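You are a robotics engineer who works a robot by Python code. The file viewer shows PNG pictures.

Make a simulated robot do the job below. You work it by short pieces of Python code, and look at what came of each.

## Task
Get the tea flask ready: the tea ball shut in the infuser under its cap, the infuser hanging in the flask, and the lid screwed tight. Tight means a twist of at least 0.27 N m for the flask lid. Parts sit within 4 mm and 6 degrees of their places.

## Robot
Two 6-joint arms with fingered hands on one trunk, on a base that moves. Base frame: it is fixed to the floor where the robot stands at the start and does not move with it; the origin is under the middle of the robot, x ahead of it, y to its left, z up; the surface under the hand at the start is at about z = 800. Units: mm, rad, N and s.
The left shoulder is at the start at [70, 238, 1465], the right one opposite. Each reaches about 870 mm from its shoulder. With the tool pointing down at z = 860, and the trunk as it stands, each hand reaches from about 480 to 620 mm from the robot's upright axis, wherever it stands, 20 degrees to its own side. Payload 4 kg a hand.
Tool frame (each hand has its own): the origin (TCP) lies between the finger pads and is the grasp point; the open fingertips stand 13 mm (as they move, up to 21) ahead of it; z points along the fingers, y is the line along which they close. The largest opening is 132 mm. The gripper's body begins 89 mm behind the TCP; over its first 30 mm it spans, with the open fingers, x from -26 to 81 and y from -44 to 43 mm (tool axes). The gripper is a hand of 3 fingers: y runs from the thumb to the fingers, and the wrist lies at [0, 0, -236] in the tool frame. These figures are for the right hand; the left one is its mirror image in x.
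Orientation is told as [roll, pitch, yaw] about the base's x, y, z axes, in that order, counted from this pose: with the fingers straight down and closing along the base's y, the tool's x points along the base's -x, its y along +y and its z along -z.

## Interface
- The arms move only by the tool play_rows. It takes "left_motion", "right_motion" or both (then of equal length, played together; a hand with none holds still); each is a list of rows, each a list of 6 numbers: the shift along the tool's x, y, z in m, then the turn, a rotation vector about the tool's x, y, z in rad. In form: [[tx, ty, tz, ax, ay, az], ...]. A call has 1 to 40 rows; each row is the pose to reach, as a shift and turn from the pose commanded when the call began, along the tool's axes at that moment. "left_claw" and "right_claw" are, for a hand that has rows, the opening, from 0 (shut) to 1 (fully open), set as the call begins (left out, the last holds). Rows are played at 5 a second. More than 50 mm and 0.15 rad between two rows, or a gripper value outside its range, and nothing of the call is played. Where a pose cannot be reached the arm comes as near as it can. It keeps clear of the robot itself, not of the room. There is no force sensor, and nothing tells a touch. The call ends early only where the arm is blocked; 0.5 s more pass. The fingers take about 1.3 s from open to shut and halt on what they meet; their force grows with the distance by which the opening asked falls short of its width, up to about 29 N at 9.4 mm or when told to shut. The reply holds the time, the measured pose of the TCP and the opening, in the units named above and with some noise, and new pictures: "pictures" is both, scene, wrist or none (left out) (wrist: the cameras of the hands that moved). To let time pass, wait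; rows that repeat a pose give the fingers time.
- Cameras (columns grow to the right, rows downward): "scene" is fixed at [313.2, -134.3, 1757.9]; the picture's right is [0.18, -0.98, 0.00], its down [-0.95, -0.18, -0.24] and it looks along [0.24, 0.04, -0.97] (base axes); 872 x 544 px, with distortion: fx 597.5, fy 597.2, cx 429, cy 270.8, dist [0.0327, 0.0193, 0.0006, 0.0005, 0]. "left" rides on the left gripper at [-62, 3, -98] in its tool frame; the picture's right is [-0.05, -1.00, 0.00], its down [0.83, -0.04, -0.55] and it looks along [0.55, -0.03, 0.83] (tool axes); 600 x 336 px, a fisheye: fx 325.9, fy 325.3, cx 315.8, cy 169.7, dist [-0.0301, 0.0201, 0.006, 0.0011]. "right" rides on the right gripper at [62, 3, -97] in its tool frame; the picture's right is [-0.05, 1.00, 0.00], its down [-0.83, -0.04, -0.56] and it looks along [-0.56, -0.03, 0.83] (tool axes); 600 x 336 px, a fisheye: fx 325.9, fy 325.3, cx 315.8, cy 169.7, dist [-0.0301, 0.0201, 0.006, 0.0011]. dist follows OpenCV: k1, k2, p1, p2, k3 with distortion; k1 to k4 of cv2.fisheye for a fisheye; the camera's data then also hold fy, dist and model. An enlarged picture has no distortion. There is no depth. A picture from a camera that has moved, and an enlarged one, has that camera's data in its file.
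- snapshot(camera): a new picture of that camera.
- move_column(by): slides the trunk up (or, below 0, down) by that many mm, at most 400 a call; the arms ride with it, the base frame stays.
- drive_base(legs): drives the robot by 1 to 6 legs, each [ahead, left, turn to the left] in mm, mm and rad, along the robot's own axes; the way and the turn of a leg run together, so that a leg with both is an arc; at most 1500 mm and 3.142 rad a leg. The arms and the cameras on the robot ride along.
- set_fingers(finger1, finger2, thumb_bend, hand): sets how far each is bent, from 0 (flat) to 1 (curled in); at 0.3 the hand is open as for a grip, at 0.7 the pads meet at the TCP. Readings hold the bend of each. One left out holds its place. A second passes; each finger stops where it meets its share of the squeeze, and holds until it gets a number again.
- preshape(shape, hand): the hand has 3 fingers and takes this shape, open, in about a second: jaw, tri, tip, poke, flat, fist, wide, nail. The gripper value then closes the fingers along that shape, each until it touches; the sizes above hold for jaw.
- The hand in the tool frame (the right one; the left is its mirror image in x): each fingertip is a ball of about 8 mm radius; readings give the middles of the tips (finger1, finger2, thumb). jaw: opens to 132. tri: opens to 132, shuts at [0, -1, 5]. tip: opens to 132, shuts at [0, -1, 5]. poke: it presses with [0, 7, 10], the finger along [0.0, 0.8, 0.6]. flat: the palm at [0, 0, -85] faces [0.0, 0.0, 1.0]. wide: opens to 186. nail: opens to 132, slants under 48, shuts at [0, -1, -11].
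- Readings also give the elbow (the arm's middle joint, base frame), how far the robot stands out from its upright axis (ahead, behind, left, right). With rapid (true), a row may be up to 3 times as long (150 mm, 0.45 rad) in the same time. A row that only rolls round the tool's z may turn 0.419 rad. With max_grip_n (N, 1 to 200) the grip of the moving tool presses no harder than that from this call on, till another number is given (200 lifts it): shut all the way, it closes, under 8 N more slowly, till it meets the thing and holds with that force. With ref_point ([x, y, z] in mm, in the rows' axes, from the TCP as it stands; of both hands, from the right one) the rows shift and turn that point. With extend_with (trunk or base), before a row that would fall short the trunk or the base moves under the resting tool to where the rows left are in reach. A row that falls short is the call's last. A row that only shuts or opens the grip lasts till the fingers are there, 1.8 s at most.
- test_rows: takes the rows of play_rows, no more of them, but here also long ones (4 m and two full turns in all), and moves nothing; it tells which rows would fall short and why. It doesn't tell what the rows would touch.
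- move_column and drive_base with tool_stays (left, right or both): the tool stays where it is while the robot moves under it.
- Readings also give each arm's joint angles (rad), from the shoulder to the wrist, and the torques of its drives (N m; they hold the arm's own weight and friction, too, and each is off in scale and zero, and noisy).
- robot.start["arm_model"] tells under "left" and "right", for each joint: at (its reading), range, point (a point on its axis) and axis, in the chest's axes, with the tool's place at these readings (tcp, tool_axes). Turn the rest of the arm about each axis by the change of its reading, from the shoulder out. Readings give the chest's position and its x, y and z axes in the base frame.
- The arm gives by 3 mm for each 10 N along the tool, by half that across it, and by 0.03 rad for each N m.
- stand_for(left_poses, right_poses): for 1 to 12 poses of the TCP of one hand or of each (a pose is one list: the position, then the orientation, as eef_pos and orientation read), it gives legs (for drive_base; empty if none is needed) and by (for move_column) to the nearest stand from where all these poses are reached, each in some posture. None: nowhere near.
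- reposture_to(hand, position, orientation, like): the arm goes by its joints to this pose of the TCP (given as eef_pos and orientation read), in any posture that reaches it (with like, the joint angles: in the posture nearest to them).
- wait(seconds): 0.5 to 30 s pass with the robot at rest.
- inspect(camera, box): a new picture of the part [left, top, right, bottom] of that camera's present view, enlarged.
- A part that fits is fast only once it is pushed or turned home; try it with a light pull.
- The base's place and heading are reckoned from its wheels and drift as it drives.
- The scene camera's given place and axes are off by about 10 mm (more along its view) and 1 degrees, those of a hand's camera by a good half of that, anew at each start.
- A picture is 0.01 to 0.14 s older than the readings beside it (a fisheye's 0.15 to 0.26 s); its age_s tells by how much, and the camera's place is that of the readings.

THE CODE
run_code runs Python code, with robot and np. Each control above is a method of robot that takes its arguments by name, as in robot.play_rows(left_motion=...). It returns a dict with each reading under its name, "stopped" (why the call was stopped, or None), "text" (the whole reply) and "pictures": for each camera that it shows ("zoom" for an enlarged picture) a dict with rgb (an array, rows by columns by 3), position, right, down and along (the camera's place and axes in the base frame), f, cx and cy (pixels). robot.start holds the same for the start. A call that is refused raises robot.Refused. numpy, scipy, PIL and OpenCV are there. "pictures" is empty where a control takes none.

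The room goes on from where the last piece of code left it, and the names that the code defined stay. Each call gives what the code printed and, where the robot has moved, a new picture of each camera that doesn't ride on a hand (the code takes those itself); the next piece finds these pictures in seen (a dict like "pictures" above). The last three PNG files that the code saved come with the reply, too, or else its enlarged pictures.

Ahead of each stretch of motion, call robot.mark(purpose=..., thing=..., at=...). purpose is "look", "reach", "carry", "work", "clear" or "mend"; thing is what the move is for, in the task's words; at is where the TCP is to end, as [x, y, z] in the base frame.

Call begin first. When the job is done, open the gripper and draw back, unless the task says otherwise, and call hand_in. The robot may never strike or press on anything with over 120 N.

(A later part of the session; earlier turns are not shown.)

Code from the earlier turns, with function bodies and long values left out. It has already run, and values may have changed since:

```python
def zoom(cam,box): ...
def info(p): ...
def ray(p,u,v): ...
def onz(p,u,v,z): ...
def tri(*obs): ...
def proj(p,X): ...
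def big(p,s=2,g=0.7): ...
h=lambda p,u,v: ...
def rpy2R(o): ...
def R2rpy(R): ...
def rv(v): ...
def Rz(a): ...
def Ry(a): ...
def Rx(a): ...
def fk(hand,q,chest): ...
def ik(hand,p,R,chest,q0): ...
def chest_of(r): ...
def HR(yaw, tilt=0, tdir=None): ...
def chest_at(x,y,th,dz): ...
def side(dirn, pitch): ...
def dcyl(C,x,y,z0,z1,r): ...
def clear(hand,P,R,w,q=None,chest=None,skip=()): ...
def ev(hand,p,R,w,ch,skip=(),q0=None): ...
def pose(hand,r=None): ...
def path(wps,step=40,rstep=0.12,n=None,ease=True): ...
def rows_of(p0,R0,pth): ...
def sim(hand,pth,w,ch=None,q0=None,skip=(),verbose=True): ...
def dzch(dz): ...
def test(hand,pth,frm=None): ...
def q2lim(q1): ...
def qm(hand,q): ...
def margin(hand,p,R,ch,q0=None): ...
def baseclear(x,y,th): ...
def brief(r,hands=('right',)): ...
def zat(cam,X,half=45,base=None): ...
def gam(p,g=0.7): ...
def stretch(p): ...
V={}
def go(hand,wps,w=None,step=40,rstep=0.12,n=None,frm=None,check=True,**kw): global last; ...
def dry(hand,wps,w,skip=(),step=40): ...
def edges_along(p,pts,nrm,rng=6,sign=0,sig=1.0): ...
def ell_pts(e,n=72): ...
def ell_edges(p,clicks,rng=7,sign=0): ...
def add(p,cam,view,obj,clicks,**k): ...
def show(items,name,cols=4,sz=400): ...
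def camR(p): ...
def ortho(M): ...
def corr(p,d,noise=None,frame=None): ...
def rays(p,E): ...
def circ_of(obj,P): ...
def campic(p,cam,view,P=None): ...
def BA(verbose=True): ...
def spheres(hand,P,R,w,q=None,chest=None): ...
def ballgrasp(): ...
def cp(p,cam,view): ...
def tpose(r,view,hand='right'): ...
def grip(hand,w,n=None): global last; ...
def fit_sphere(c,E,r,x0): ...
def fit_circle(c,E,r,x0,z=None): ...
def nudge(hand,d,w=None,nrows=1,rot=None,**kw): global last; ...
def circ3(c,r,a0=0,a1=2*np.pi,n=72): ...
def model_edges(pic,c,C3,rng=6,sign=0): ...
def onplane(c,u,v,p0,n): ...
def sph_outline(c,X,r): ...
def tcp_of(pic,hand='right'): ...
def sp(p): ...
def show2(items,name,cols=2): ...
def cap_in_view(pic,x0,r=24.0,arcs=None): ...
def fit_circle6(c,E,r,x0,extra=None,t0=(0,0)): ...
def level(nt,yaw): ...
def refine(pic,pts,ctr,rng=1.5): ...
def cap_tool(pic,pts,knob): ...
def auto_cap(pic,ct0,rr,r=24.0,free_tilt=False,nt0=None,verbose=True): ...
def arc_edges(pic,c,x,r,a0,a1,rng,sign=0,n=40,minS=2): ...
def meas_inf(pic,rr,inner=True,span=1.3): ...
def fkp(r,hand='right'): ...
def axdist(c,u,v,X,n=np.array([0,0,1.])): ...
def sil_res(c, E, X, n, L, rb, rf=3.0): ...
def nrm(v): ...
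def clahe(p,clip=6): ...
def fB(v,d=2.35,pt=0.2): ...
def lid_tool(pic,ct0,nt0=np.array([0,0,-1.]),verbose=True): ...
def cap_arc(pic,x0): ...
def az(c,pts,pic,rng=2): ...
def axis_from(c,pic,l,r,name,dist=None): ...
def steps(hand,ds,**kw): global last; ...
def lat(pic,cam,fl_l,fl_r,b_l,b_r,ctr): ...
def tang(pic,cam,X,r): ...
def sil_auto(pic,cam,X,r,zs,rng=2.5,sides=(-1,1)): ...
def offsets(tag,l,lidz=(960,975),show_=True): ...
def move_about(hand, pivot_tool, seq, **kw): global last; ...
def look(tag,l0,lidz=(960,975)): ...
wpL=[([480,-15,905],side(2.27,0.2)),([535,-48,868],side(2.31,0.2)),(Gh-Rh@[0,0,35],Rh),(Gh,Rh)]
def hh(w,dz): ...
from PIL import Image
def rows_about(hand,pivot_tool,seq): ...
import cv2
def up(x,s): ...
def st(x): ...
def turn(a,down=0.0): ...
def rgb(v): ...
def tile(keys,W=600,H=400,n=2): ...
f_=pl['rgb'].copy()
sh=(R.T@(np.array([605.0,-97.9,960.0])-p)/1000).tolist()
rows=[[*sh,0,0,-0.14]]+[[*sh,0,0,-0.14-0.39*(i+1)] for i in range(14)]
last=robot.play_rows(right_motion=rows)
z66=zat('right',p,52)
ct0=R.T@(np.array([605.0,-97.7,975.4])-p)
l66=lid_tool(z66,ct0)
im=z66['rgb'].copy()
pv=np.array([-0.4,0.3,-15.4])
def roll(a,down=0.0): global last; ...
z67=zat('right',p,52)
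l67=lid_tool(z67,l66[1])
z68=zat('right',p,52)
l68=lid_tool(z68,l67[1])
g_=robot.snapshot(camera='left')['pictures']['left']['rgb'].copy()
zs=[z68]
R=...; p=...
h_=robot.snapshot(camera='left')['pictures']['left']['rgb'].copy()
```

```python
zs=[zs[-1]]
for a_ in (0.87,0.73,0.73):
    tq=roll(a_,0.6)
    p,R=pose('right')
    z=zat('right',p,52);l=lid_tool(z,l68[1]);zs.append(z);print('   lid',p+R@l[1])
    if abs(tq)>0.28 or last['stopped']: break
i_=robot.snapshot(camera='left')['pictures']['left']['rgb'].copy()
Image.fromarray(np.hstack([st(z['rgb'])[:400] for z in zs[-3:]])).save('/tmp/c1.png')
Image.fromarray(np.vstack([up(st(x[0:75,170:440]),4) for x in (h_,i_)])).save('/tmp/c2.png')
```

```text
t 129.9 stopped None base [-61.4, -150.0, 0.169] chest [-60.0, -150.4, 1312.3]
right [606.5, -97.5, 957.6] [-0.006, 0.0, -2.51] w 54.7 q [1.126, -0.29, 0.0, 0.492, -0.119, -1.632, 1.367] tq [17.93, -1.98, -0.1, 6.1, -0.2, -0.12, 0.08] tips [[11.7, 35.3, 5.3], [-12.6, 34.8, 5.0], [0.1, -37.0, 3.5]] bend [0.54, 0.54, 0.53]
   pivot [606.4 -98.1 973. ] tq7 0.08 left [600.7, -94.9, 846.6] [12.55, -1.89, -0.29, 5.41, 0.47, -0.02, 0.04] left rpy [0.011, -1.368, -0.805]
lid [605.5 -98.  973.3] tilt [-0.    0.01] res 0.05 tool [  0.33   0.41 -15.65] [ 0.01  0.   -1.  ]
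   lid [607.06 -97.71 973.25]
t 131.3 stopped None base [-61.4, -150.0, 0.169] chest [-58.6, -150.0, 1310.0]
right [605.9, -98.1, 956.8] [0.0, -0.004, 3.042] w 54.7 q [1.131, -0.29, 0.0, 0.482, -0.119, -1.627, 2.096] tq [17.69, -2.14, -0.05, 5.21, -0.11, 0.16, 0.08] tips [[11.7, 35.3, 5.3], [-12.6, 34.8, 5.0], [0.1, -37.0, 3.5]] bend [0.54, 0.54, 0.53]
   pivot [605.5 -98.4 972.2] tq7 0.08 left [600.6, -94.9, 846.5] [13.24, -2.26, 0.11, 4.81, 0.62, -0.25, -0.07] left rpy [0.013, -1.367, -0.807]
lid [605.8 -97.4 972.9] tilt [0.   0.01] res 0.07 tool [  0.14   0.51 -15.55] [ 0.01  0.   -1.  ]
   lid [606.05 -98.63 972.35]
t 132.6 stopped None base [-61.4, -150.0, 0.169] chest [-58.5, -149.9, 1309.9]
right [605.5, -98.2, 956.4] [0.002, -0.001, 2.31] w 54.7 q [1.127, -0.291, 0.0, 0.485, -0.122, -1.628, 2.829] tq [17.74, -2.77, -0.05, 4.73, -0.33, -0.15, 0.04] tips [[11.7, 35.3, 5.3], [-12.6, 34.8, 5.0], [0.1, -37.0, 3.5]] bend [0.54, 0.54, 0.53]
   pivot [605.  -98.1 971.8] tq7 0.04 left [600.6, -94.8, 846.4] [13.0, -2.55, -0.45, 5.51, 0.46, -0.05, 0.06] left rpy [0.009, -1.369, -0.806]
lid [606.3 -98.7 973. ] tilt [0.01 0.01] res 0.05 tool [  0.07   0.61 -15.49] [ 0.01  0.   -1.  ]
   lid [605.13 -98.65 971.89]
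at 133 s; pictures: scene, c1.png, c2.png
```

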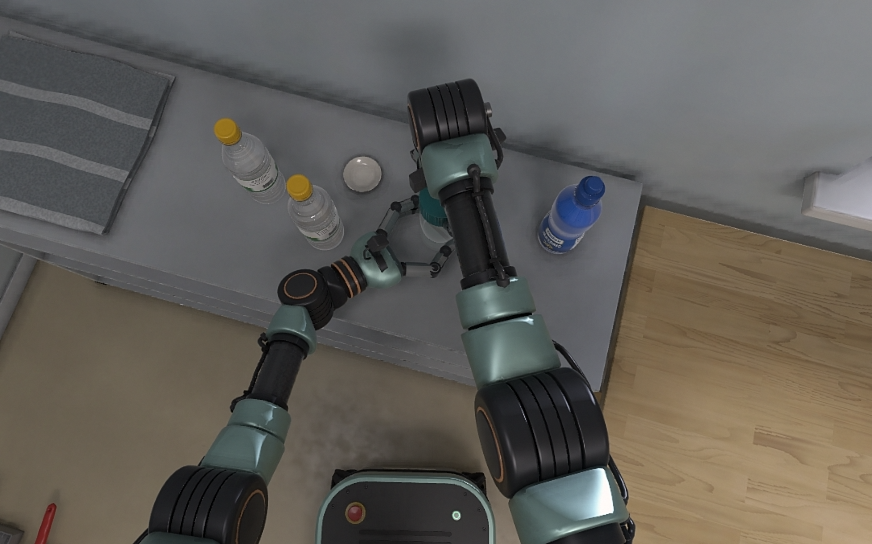

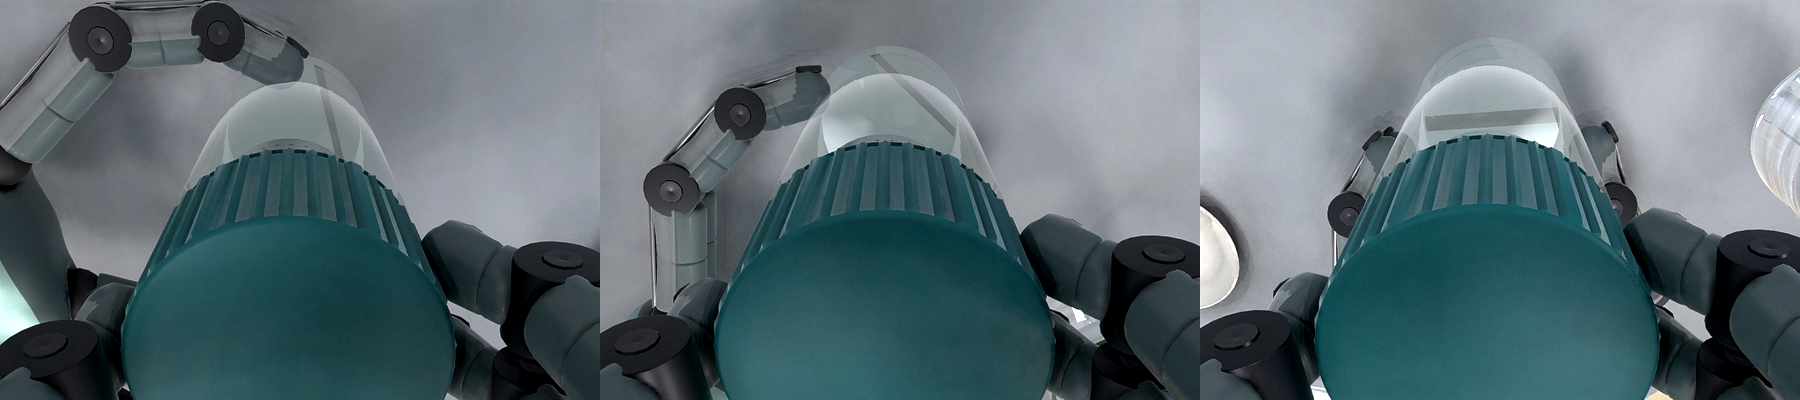

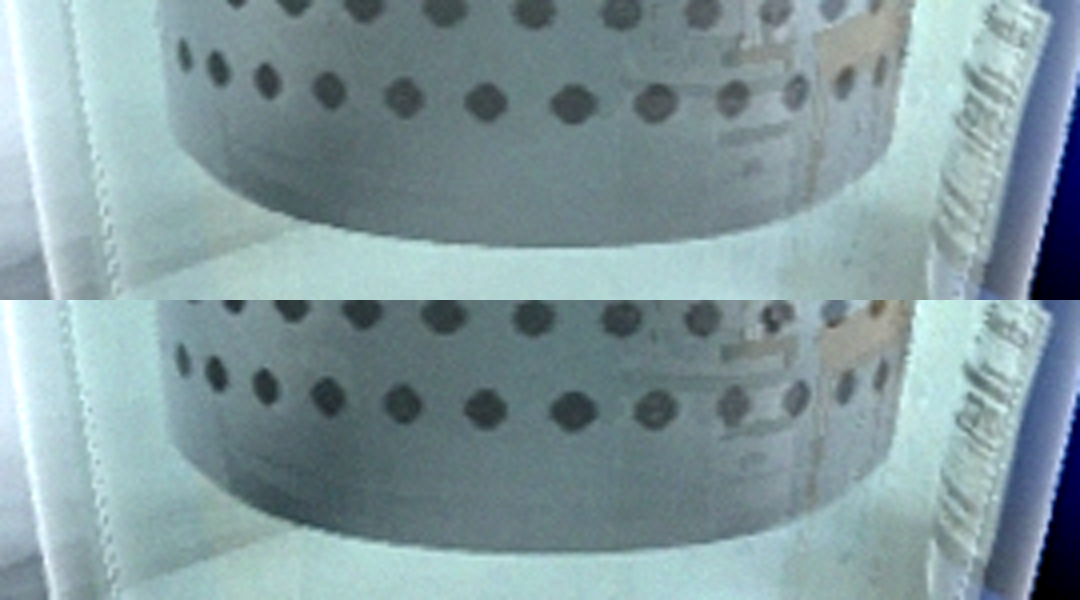

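```python
robot.mark(purpose='reach',thing='flask lid (new grip for the last stroke)',at=[605.5,-98.2,956.0])
rows=[[0]*6,[0,0,0,0,0,-0.05]]+[[0,0,0,0,0,-0.05-0.39*(i+1)] for i in range(12)]
last=robot.play_rows(right_motion=rows,right_claw=84/132);brief(last,('right','left'))
p,R=pose('right')
z70=zat('right',p,52)
l70=lid_tool(z70,R.T@(np.array([605.3,-98.2,971.9])-p))
print('lid in base (readings)',p+R@l70[1])
im=st(z70['rgb']).copy()
for u,v in l70[3]: cv2.circle(im,(int(round(u)),int(round(v))),1,(255,0,0),-1)
Image.fromarray(im).save('/tmp/c1.png')
```

```text
t 136.7 stopped None base [-61.4, -150.0, 0.169] chest [-58.1, -150.0, 1309.9]
right [606.3, -98.8, 956.2] [0.004, 0.0, 0.76] w 83.9 q [1.122, -0.29, 0.0, 0.494, -0.122, -1.632, -1.906] tq [19.31, -2.8, -0.17, 5.94, 0.07, -0.06, 0.05] tips [[11.7, 49.4, 4.9], [-12.4, 49.8, 5.6], [0.3, -51.2, 4.5]] bend [0.45, 0.45, 0.45]
left [600.7, -94.7, 846.4] [0.011, -1.369, -0.806] w 57.4 q [0.553, -0.175, 0.0, 0.56, 1.567, -0.791, -0.435] tq [13.11, -2.82, -0.37, 5.13, 0.55, -0.1, -0.05] tips [[-11.9, 39.2, 4.4], [11.2, 38.3, 5.3], [-0.2, -36.3, 3.8]] bend [0.52, 0.52, 0.53]
lid [605.2 -99.  973.8] tilt [ 0.   -0.01] res 0.06 tool [  0.29   0.67 -17.09] [ 0.01  0.01 -1.  ]
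lid in base (readings) [605.67 -98.56 973.3 ]
at 137 s; pictures: scene, c1.png
```

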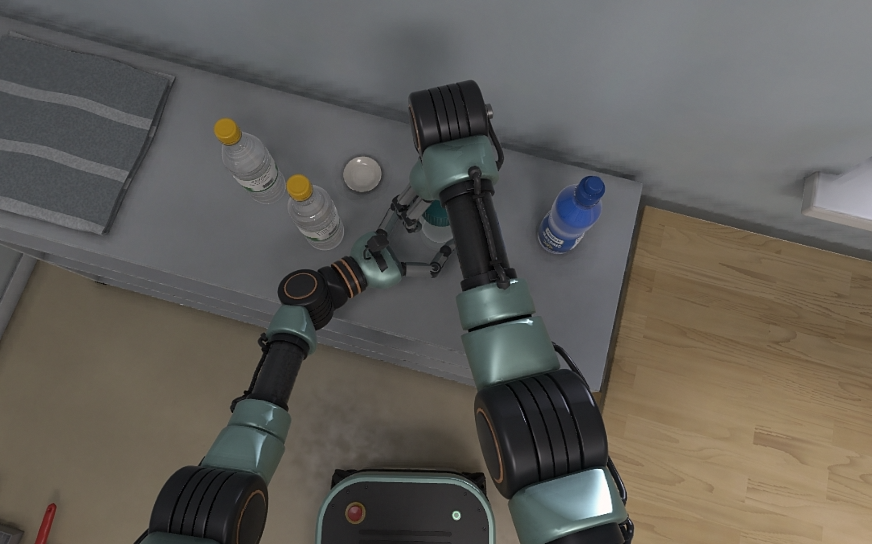

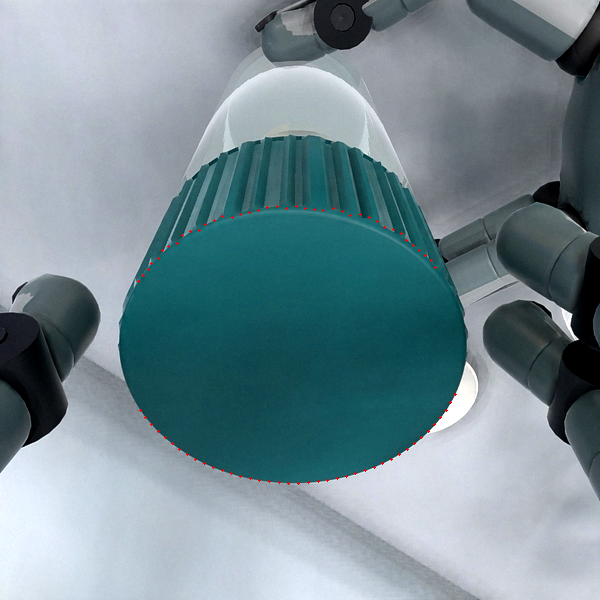

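```python
grip('right',0,14)
robot.mark(purpose='work',thing='screw the flask lid tight',at=[605.5,-98.5,954.5])
pv=np.array([0.1,0.5,-17.0])
p,R=pose('right');z=zat('right',p,52);l=lid_tool(z,l70[1]);zs=[z]
for a_,dn in ((1.02,1.2),(0.87,0.45),(0.87,0.45),(0.87,0.45)):
    tq=roll(a_,dn)
    p,R=pose('right')
    z=zat('right',p,52);l=lid_tool(z,l70[1]);zs.append(z);print('   lid',p+R@l[1])
    if abs(tq)>0.22 or last['stopped']: break
j_=robot.snapshot(camera='left')['pictures']['left']['rgb'].copy()
Image.fromarray(np.hstack([st(z['rgb'])[:400] for z in zs[-3:]])).save('/tmp/c1.png')
Image.fromarray(np.vstack([up(st(x[0:75,170:440]),4) for x in (i_,j_)])).save('/tmp/c2.png')
```

```text
t 139.0 stopped None base [-61.4, -150.0, 0.169] chest [-58.1, -150.0, 1309.9]
right [606.0, -98.6, 955.7] [0.005, 0.001, 0.753] w 54.6 q [1.122, -0.29, 0.0, 0.494, -0.12, -1.632, -1.901] tq [20.65, -2.41, -0.12, 6.14, -0.19, 0.04, 0.01] tips [[12.5, 33.7, 4.8], [-11.3, 35.3, 4.7], [0.1, -36.4, 4.0]] bend [0.54, 0.54, 0.53]
lid [607.8 -98.8 973.4] tilt [0.02 0.01] res 0.07 tool [ -0.02  -0.4  -16.61] [ 0.   -0.01 -1.  ]
t 140.8 stopped None base [-61.4, -150.0, 0.169] chest [-58.1, -149.9, 1310.0]
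right [605.8, -98.4, 955.0] [0.005, 0.004, -0.254] w 54.5 q [1.119, -0.288, 0.0, 0.499, -0.119, -1.632, -0.89] tq [19.29, -1.75, -0.22, 5.82, -0.21, -0.08, 0.23] tips [[12.5, 33.7, 4.8], [-11.3, 35.3, 4.7], [0.1, -36.4, 4.0]] bend [0.54, 0.54, 0.53]
   pivot [605.9 -98.  972. ] tq7 0.23 left [600.8, -95.1, 846.5] [12.97, -1.3, -0.15, 4.92, 0.5, -0.14, -0.04] left rpy [0.014, -1.368, -0.81]
lid [606.1 -99.2 972.2] tilt [-0.01  0.01] res 0.07 tool [ -0.52   0.29 -16.32] [-0.    0.01 -1.  ]
   lid [606.42 -98.35 971.32]
at 141 s; pictures: scene, c1.png, c2.png
```

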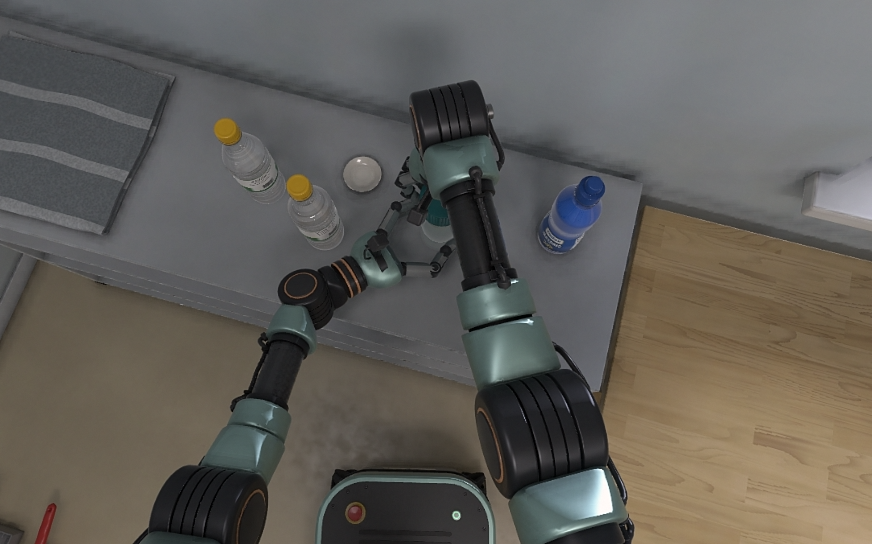

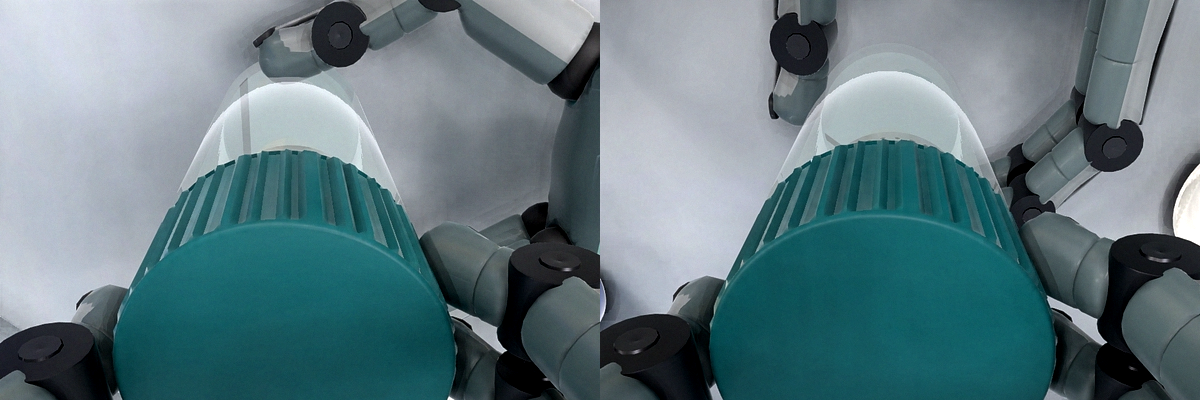

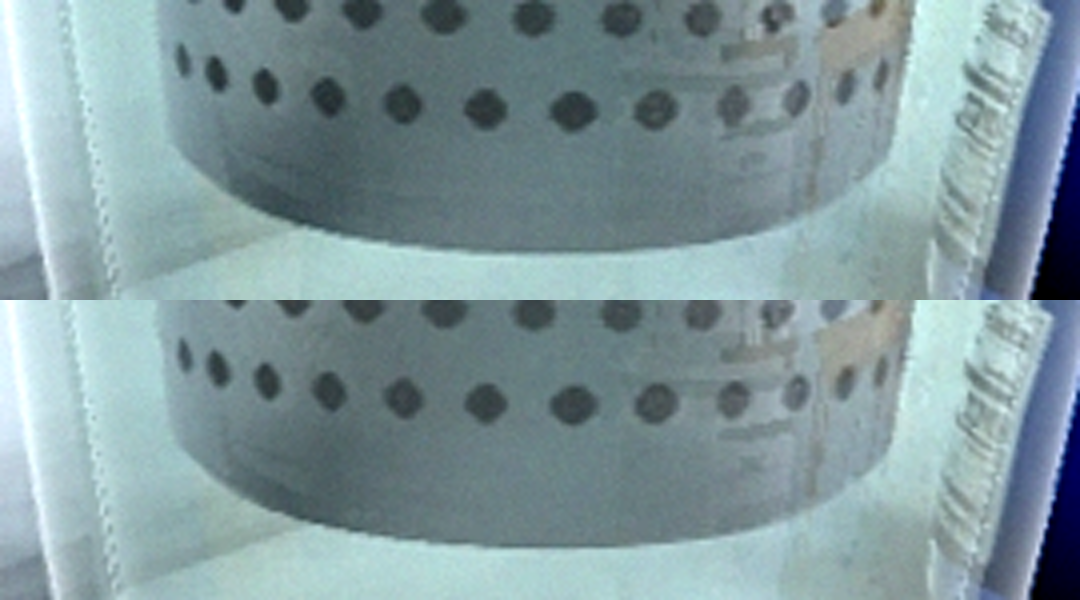

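```python
zs=[zs[-1]];ls=[j_]
for a_ in (0.29,0.25,0.25,0.25):
    tq=roll(a_,0.1)
    p,R=pose('right')
    z=zat('right',p,52);zs.append(z);ls.append(robot.snapshot(camera='left')['pictures']['left']['rgb'].copy())
    if abs(tq)>0.48 or last['stopped']: break
Image.fromarray(np.vstack([up(st(z['rgb'][110:250,130:430]),2.5)[:330] for z in zs])).save('/tmp/c1.png')
Image.fromarray(np.vstack([up(st(x[0:75,170:440]),3) for x in ls])).save('/tmp/c2.png')
```

```text
t 141.6 stopped None base [-61.4, -150.0, 0.169] chest [-58.1, -150.0, 1310.0]
right [606.0, -98.5, 955.0] [0.002, 0.003, -0.542] w 54.1 q [1.115, -0.29, 0.0, 0.504, -0.122, -1.632, -0.604] tq [18.16, -1.49, 0.03, 6.28, -0.32, 0.02, 0.49] tips [[12.5, 33.7, 4.8], [-11.3, 35.3, 4.7], [0.1, -36.4, 4.0]] bend [0.54, 0.54, 0.53]
   pivot [606.2 -98.1 972. ] tq7 0.49 left [600.1, -95.0, 847.4] [12.48, -1.13, -0.13, 4.77, 0.65, -0.1, -0.02] left rpy [0.014, -1.367, -0.816]
at 142 s; pictures: scene, c1.png, c2.png
```

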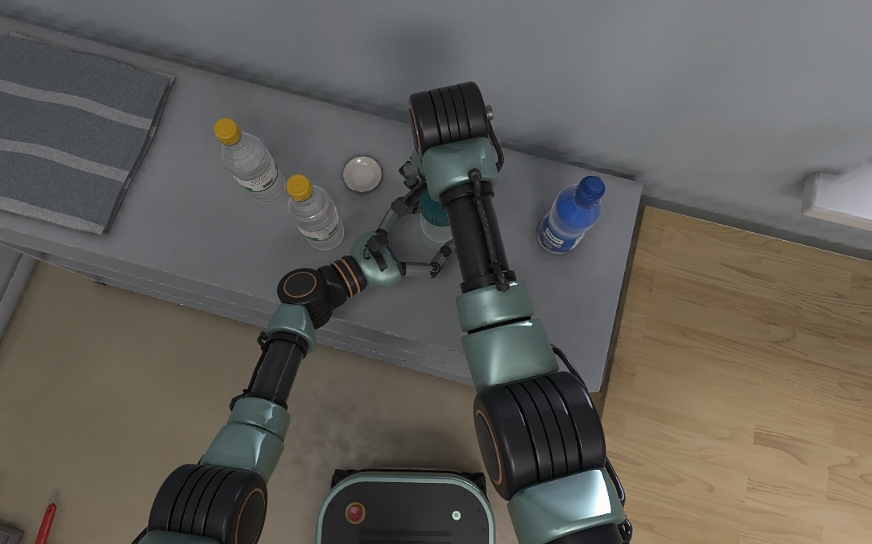

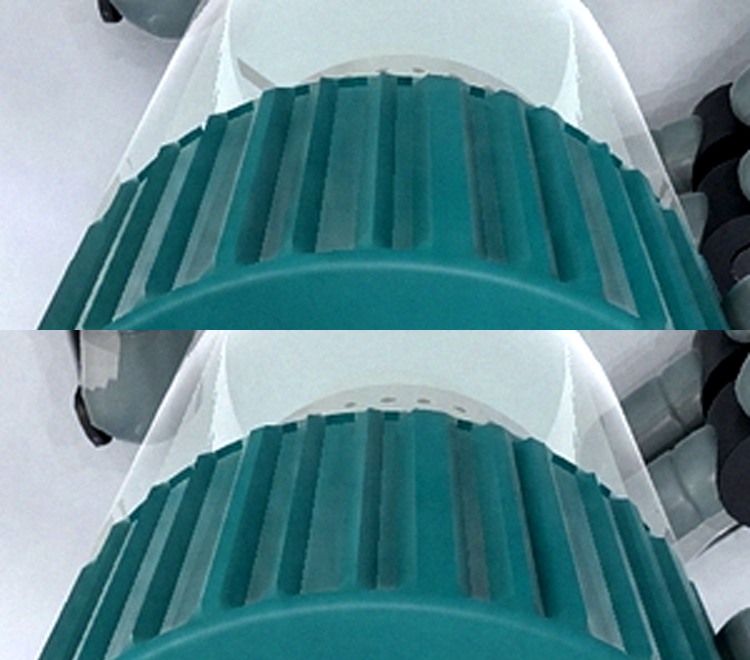

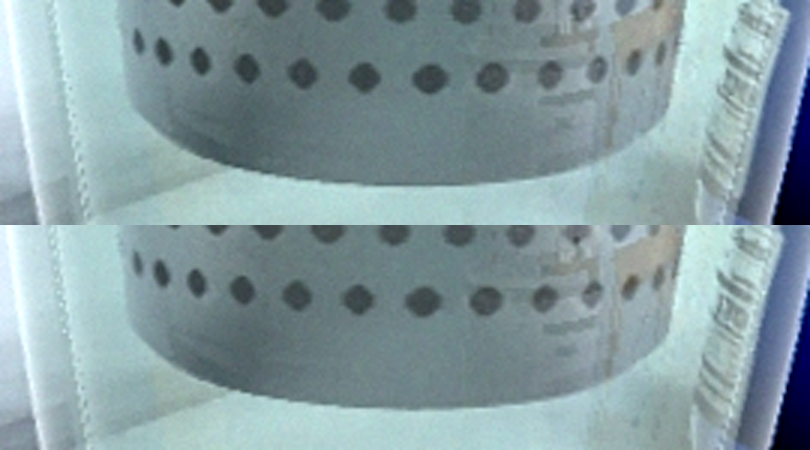

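```python
s=robot.snapshot(camera='left');print([k for k in s.keys()][:12], s.get('right_joint torques'))
tq=roll(0.13)
p,R=pose('right')
z=zat('right',p,52);zs.append(z);ls.append(robot.snapshot(camera='left')['pictures']['left']['rgb'].copy())
Image.fromarray(np.vstack([up(st(z['rgb'][110:250,130:430]),2.5)[:330] for z in zs])).save('/tmp/c1.png')
Image.fromarray(np.vstack([up(st(x[0:75,170:440]),3) for x in ls])).save('/tmp/c2.png')
for p_,R_ in wpL: print(np.round(p_,1),np.round(R_[:,2],2))
```

```text
['stopped', 'text', 'taken', 'pictures'] None
t 142.1 stopped None base [-61.4, -150.0, 0.169] chest [-59.2, -150.6, 1311.3]
right [606.8, -99.3, 955.3] [0.002, 0.006, -0.665] w 54.0 q [1.126, -0.288, 0.0, 0.485, -0.117, -1.625, -0.482] tq [19.25, -1.7, 0.01, 5.72, -0.22, 0.23, 0.55] tips [[12.5, 33.7, 4.8], [-11.3, 35.3, 4.7], [0.1, -36.4, 4.0]] bend [0.54, 0.54, 0.53]
   pivot [607.1 -98.9 972.3] tq7 0.55 left [600.3, -95.0, 847.6] [12.76, -1.81, 0.31, 4.72, 0.59, -0.16, 0.03] left rpy [0.012, -1.367, -0.814]
[480 -15 905] [ 0.63 -0.75 -0.2 ]
[535 -48 868] [ 0.66 -0.72 -0.2 ]
[576.7 -70.1 855. ] [ 0.69 -0.7  -0.2 ]
[600.8 -94.5 848.1] [ 0.69 -0.7  -0.2 ]
at 142 s; pictures: scene, c1.png, c2.png
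```

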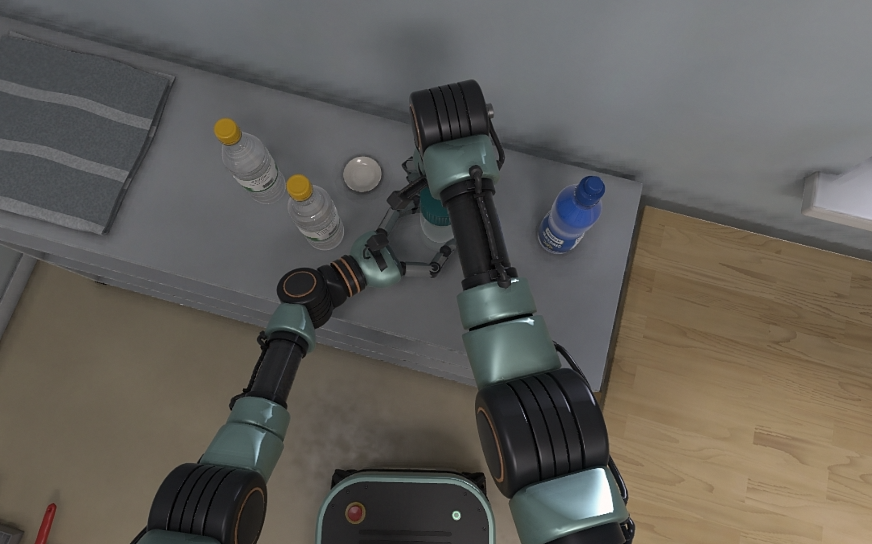

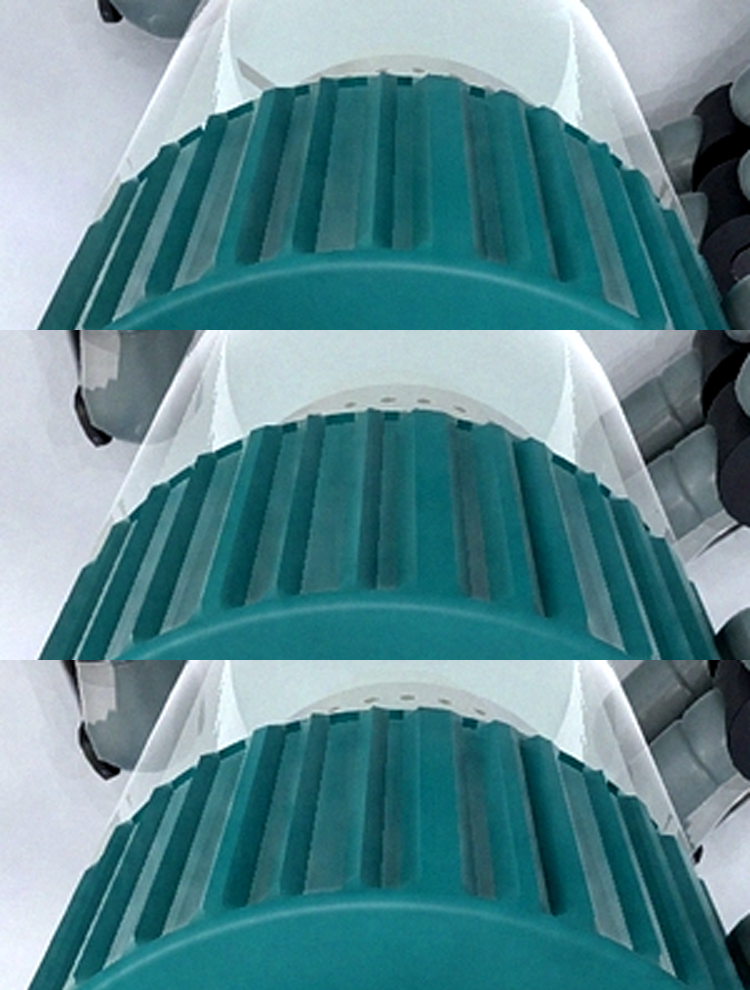

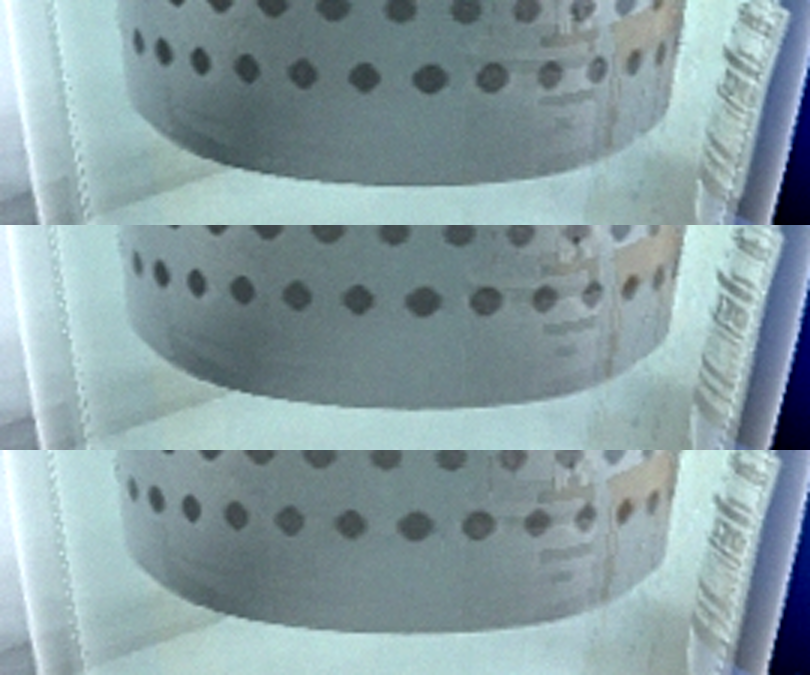

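```python
p,R=pose('right');yaw=last['right_orientation'][2]
cands={}
for nm,(e,tl,td) in {'a':((598,-108,1055),0.25,1.1),'b':((585,-110,1055),0.25,0.6),'c':((590,-105,1050),0.3,0.8),'d':((600,-105,1045),0.25,0.9)}.items():
    wps=[(p,R),(np.array([606,-99,995.]),R),(np.array(e,float),HR(yaw,tl,td))]
    rows=[[0]*6]+rows_of(p,R,path(wps,30,0.1))
    cands[nm]=rows
    print(nm,len(rows),robot.test_rows(right_motion=rows)['text'][:400])
pl_,Rl_=pose('left')
wl=[(pl_,Rl_),(pl_-Rl_@np.array([0,0,35.]),Rl_),(np.array([535,-48,868.]),side(2.31,0.2)),(np.array([480,-15,905.]),side(2.27,0.2)),(np.array([440,25,950.]),side(2.25,0.2))]
rowsL=[[0]*6,[0]*6]+rows_of(pl_,Rl_,path(wl,30,0.1))
print(len(rowsL),robot.test_rows(left_motion=rowsL)['text'][:400])
```

```text
a 7 every row is in reach
right fingertips at the last pose, as now bent (base frame): [[609.0, -73.0, 1059.0], [628.0, -87.0, 1058.0], [574.0, -134.0, 1042.0]]
b 7 right hand would fall short: row 6, 7 (row 6: the arm would meet the robot's body; short by 11.0 mm and 0.035 rad; no clear posture reaches the last pose from here; it does with the base 0.0 mm ahead and 100.0 to the left; it does with the tool turned by [0.157, 0.192, 0.07] rad about the base axes; with extend_with the robot looks for a place from which the rows are in reach)
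right fingertips at 
c 8 right hand would fall short: row 8 (row 8: the arm would meet the robot's body; short by 4.0 mm and 0.017 rad; the last pose is in reach with the trunk moved by -50.0 mm; with extend_with the robot looks for a place from which the rows are in reach)
right fingertips at the last pose, as now bent (base frame): [[601.0, -70.0, 1055.0], [620.0, -84.0, 1056.0], [567.0, -130.0, 1035.0]]
d 7 every row is in reach
right fingertips at the last pose, as now bent (base frame): [[611.0, -70.0, 1048.0], [630.0, -84.0, 1049.0], [577.0, -131.0, 1032.0]]
12 every row is in reach
left fingertips at the last pose, as now bent (base frame): [[473.0, 41.0, 961.0], [470.0, 45.0, 937.0], [414.0, -3.0, 949.0]]
at 142 s; pictures: scene
```

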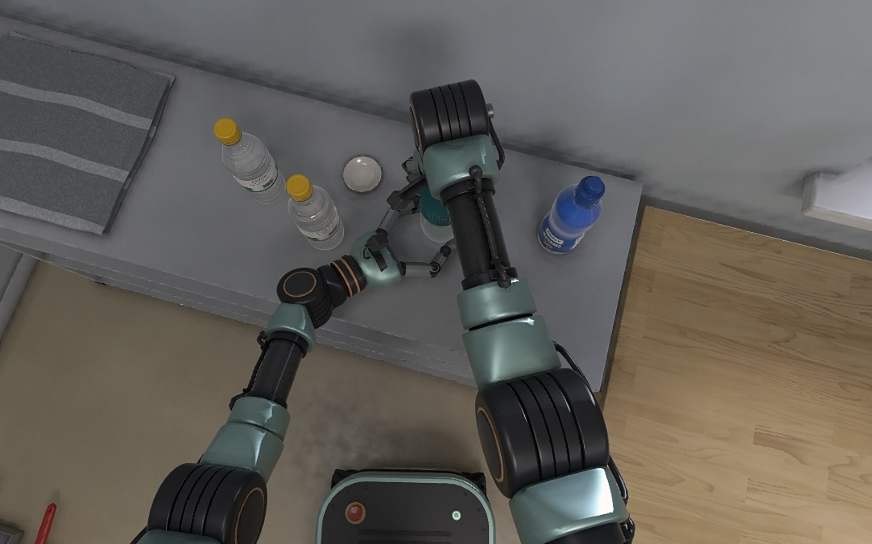

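```python
wps=[(p,R),(np.array([606,-99,995.]),R),(np.array([604,-125,1075.]),HR(yaw,0.36,1.1))]
rows=[[0]*6]+rows_of(p,R,path(wps,30,0.1))
t=robot.test_rows(right_motion=rows)['text'];print(t[:300])
end=[604,-125,1075]
if not t.startswith('every row'): rows=cands['a'];end=[598,-108,1055]
robot.mark(purpose='clear',thing='flask lid',at=end)
last=robot.play_rows(right_motion=rows,right_claw=92/132);brief(last,('right','left'))
z=zat('right',np.array([605.5,-98.5,930.]),90)
Image.fromarray(st(z['rgb'])).save('/tmp/c1.png')
Image.fromarray(robot.snapshot(camera='left')['pictures']['left']['rgb']).save('/tmp/c2.png')
```

```text
every row is in reach
right fingertips at the last pose, as now bent (base frame): [[614.0, -90.0, 1083.0], [633.0, -104.0, 1082.0], [581.0, -149.0, 1058.0]]
t 145.4 stopped None base [-61.4, -150.0, 0.169] chest [-59.5, -151.1, 1311.2]
right [600.3, -125.5, 1075.9] [0.354, 0.065, -0.667] w 92.0 q [0.888, -0.201, 0.0, 1.311, 0.129, -1.941, -0.518] tq [18.0, -3.43, -0.11, 5.43, 0.19, 0.24, 0.07] tips [[12.0, 53.6, 6.1], [-12.7, 54.0, 5.8], [0.1, -55.0, 3.8]] bend [0.42, 0.42, 0.42]
left [600.4, -94.8, 847.2] [0.007, -1.367, -0.8] w 57.4 q [0.555, -0.175, 0.0, 0.559, 1.566, -0.791, -0.433] tq [12.82, -3.11, -0.12, 5.72, 0.58, -0.17, -0.01] tips [[-11.8, 37.1, 4.5], [11.9, 36.4, 5.3], [-0.2, -37.0, 4.1]] bend [0.53, 0.52, 0.53]
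at 145 s; pictures: scene, c1.png, c2.png
```

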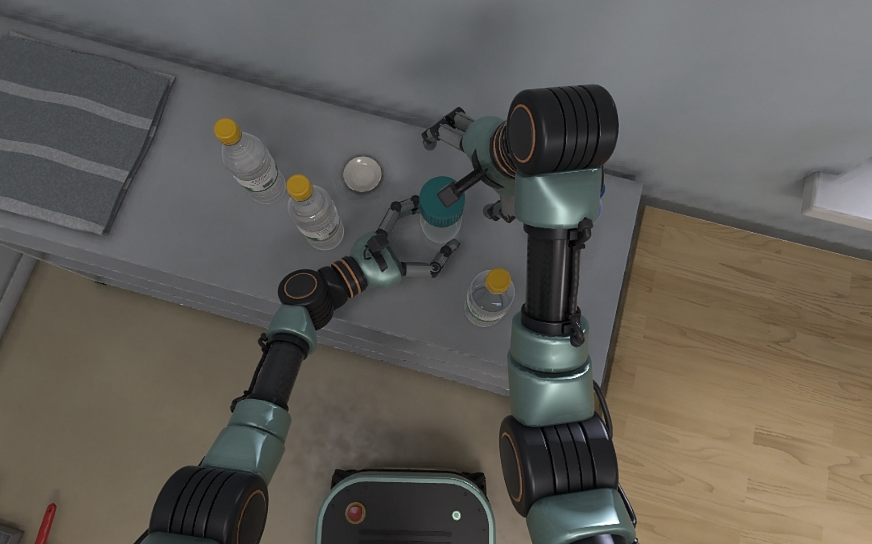

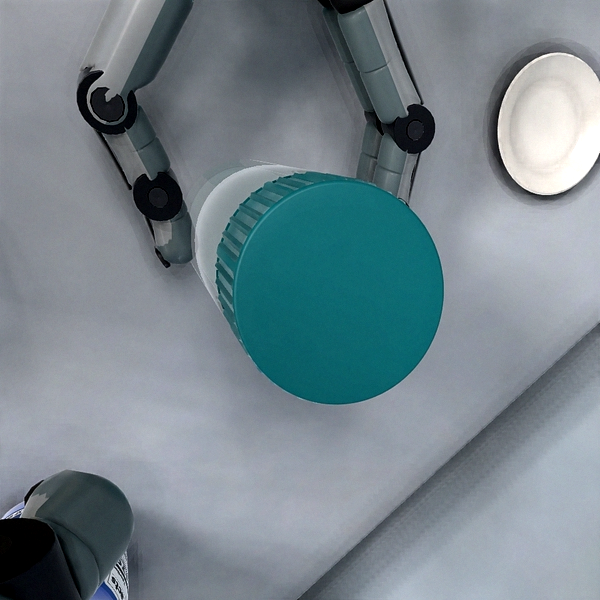

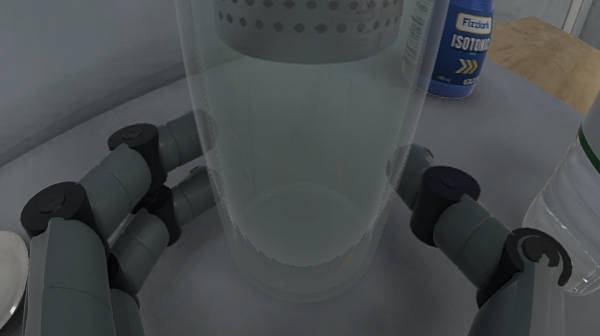

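```python
pl_,Rl_=pose('left')
wl=[(pl_,Rl_),(pl_-Rl_@np.array([0,0,35.]),Rl_),(np.array([535,-48,868.]),side(2.31,0.2)),(np.array([480,-15,905.]),side(2.27,0.2)),(np.array([440,25,950.]),side(2.25,0.2))]
rowsL=[[0]*6]+rows_of(pl_,Rl_,path(wl,30,0.1))
t=robot.test_rows(left_motion=rowsL)['text'];print(t[:200])
assert t.startswith('every row')
robot.mark(purpose='clear',thing='tea flask',at=[440,25,950])
last=robot.play_rows(left_motion=rowsL,left_claw=92/132);brief(last,('left','right'))
zA=zoom('left',[180,0,320,40])
zB=zat('left',np.array([605.5,-98.5,885.]),100)
zS=zat('scene',np.array([605.5,-60,880.]),260)
Image.fromarray(np.hstack([st(V['51L']['rgb']),st(zA['rgb'])])).save('/tmp/c1.png')
Image.fromarray(st(zB['rgb'])).save('/tmp/c2.png');Image.fromarray(zS['rgb']).save('/tmp/c3.png')
```

```text
every row is in reach
left fingertips at the last pose, as now bent (base frame): [[473.0, 42.0, 961.0], [471.0, 45.0, 938.0], [414.0, -3.0, 950.0]]
t 149.3 stopped None base [-61.4, -150.0, 0.169] chest [-59.5, -150.5, 1311.1]
left [439.1, 23.9, 948.9] [-0.015, -1.378, -0.874] w 89.9 q [-0.024, 0.168, 0.0, 1.695, 1.463, -1.073, 0.222] tq [7.83, 2.12, -0.45, 6.4, 0.94, 0.28, -0.07] tips [[-12.0, 53.8, 4.8], [11.6, 54.2, 4.8], [0.6, -55.0, 3.9]] bend [0.42, 0.42, 0.43]
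right [600.0, -123.5, 1076.0] [0.35, 0.065, -0.67] w 92.0 q [0.892, -0.201, 0.0, 1.306, 0.127, -1.941, -0.517] tq [17.56, -3.33, -0.02, 5.66, 0.18, 0.14, 0.03] tips [[12.0, 53.6, 6.1], [-12.7, 54.0, 5.8], [0.1, -55.0, 3.8]] bend [0.42, 0.42, 0.42]
at 149 s; pictures: scene, c1.png, c2.png, c3.png
```

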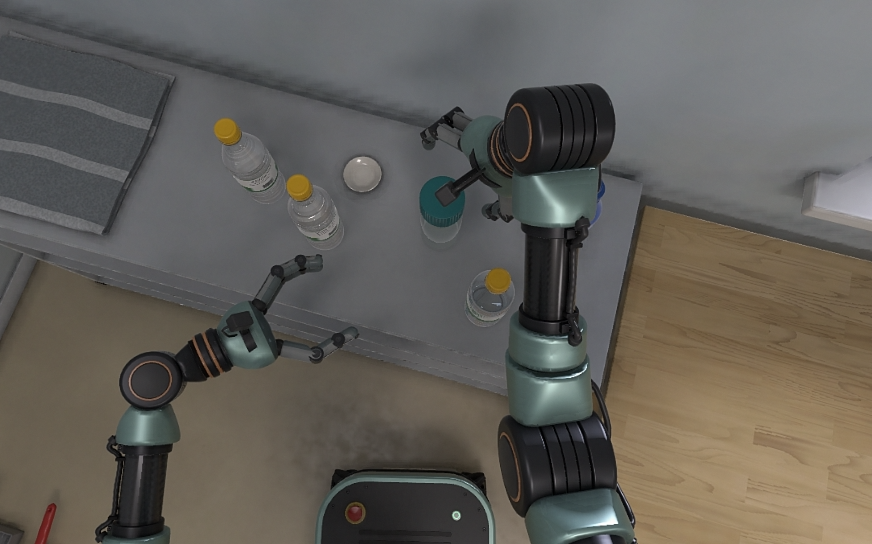

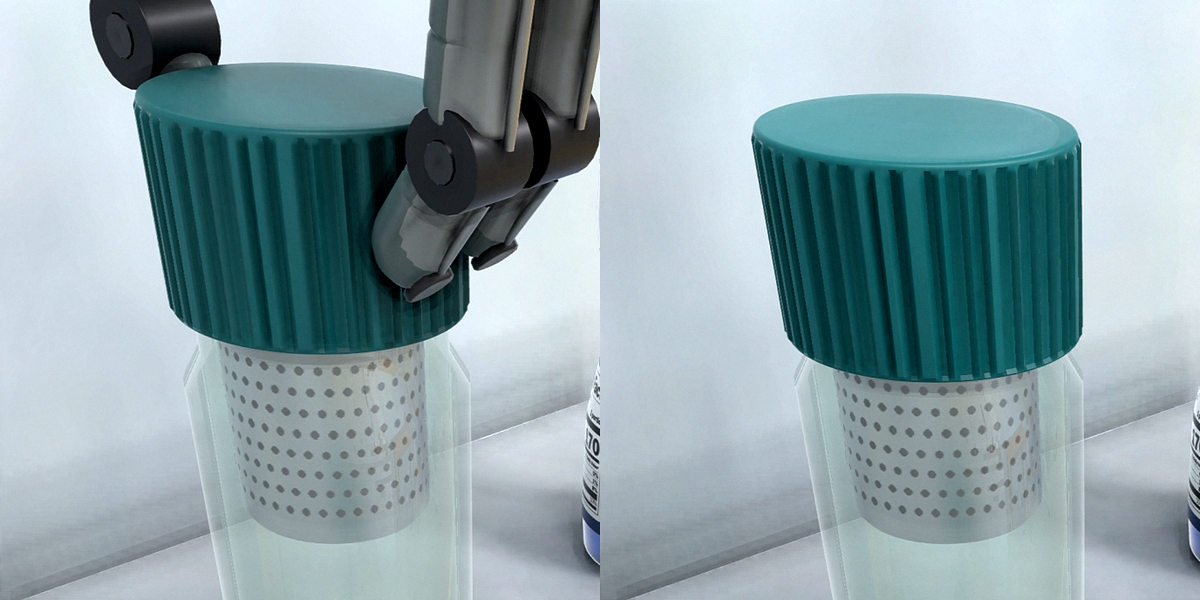

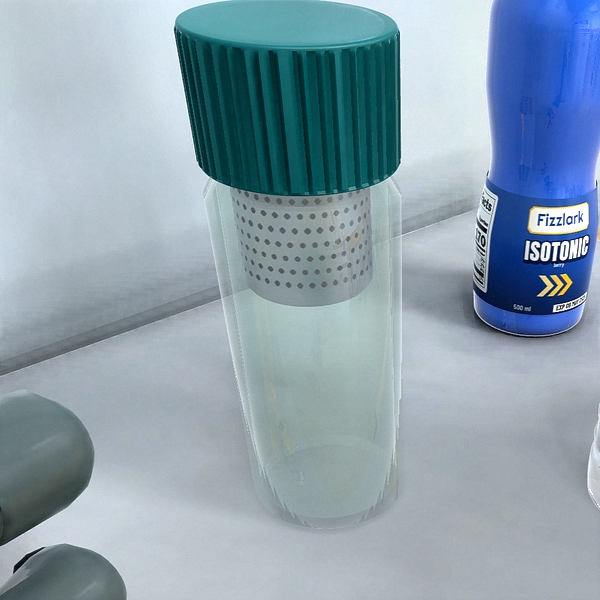

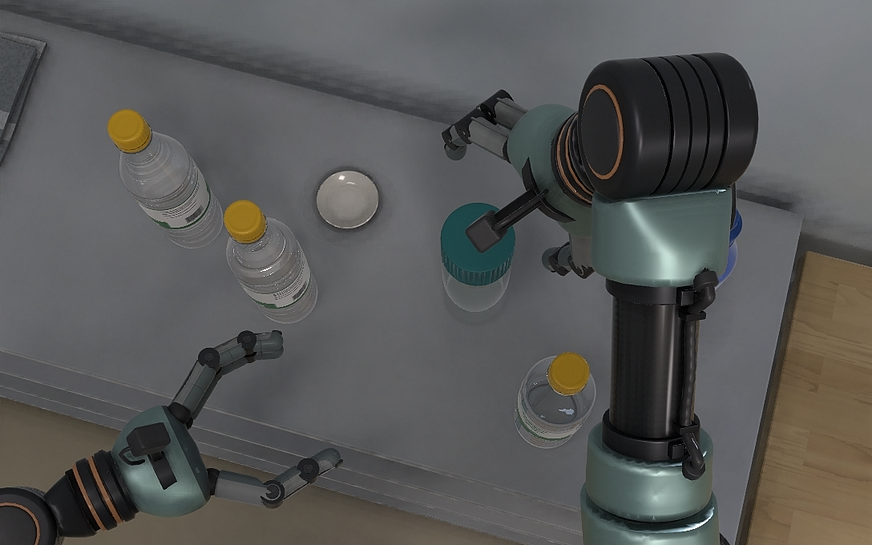

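Request:
hand_in()

```text
Handed in.
```

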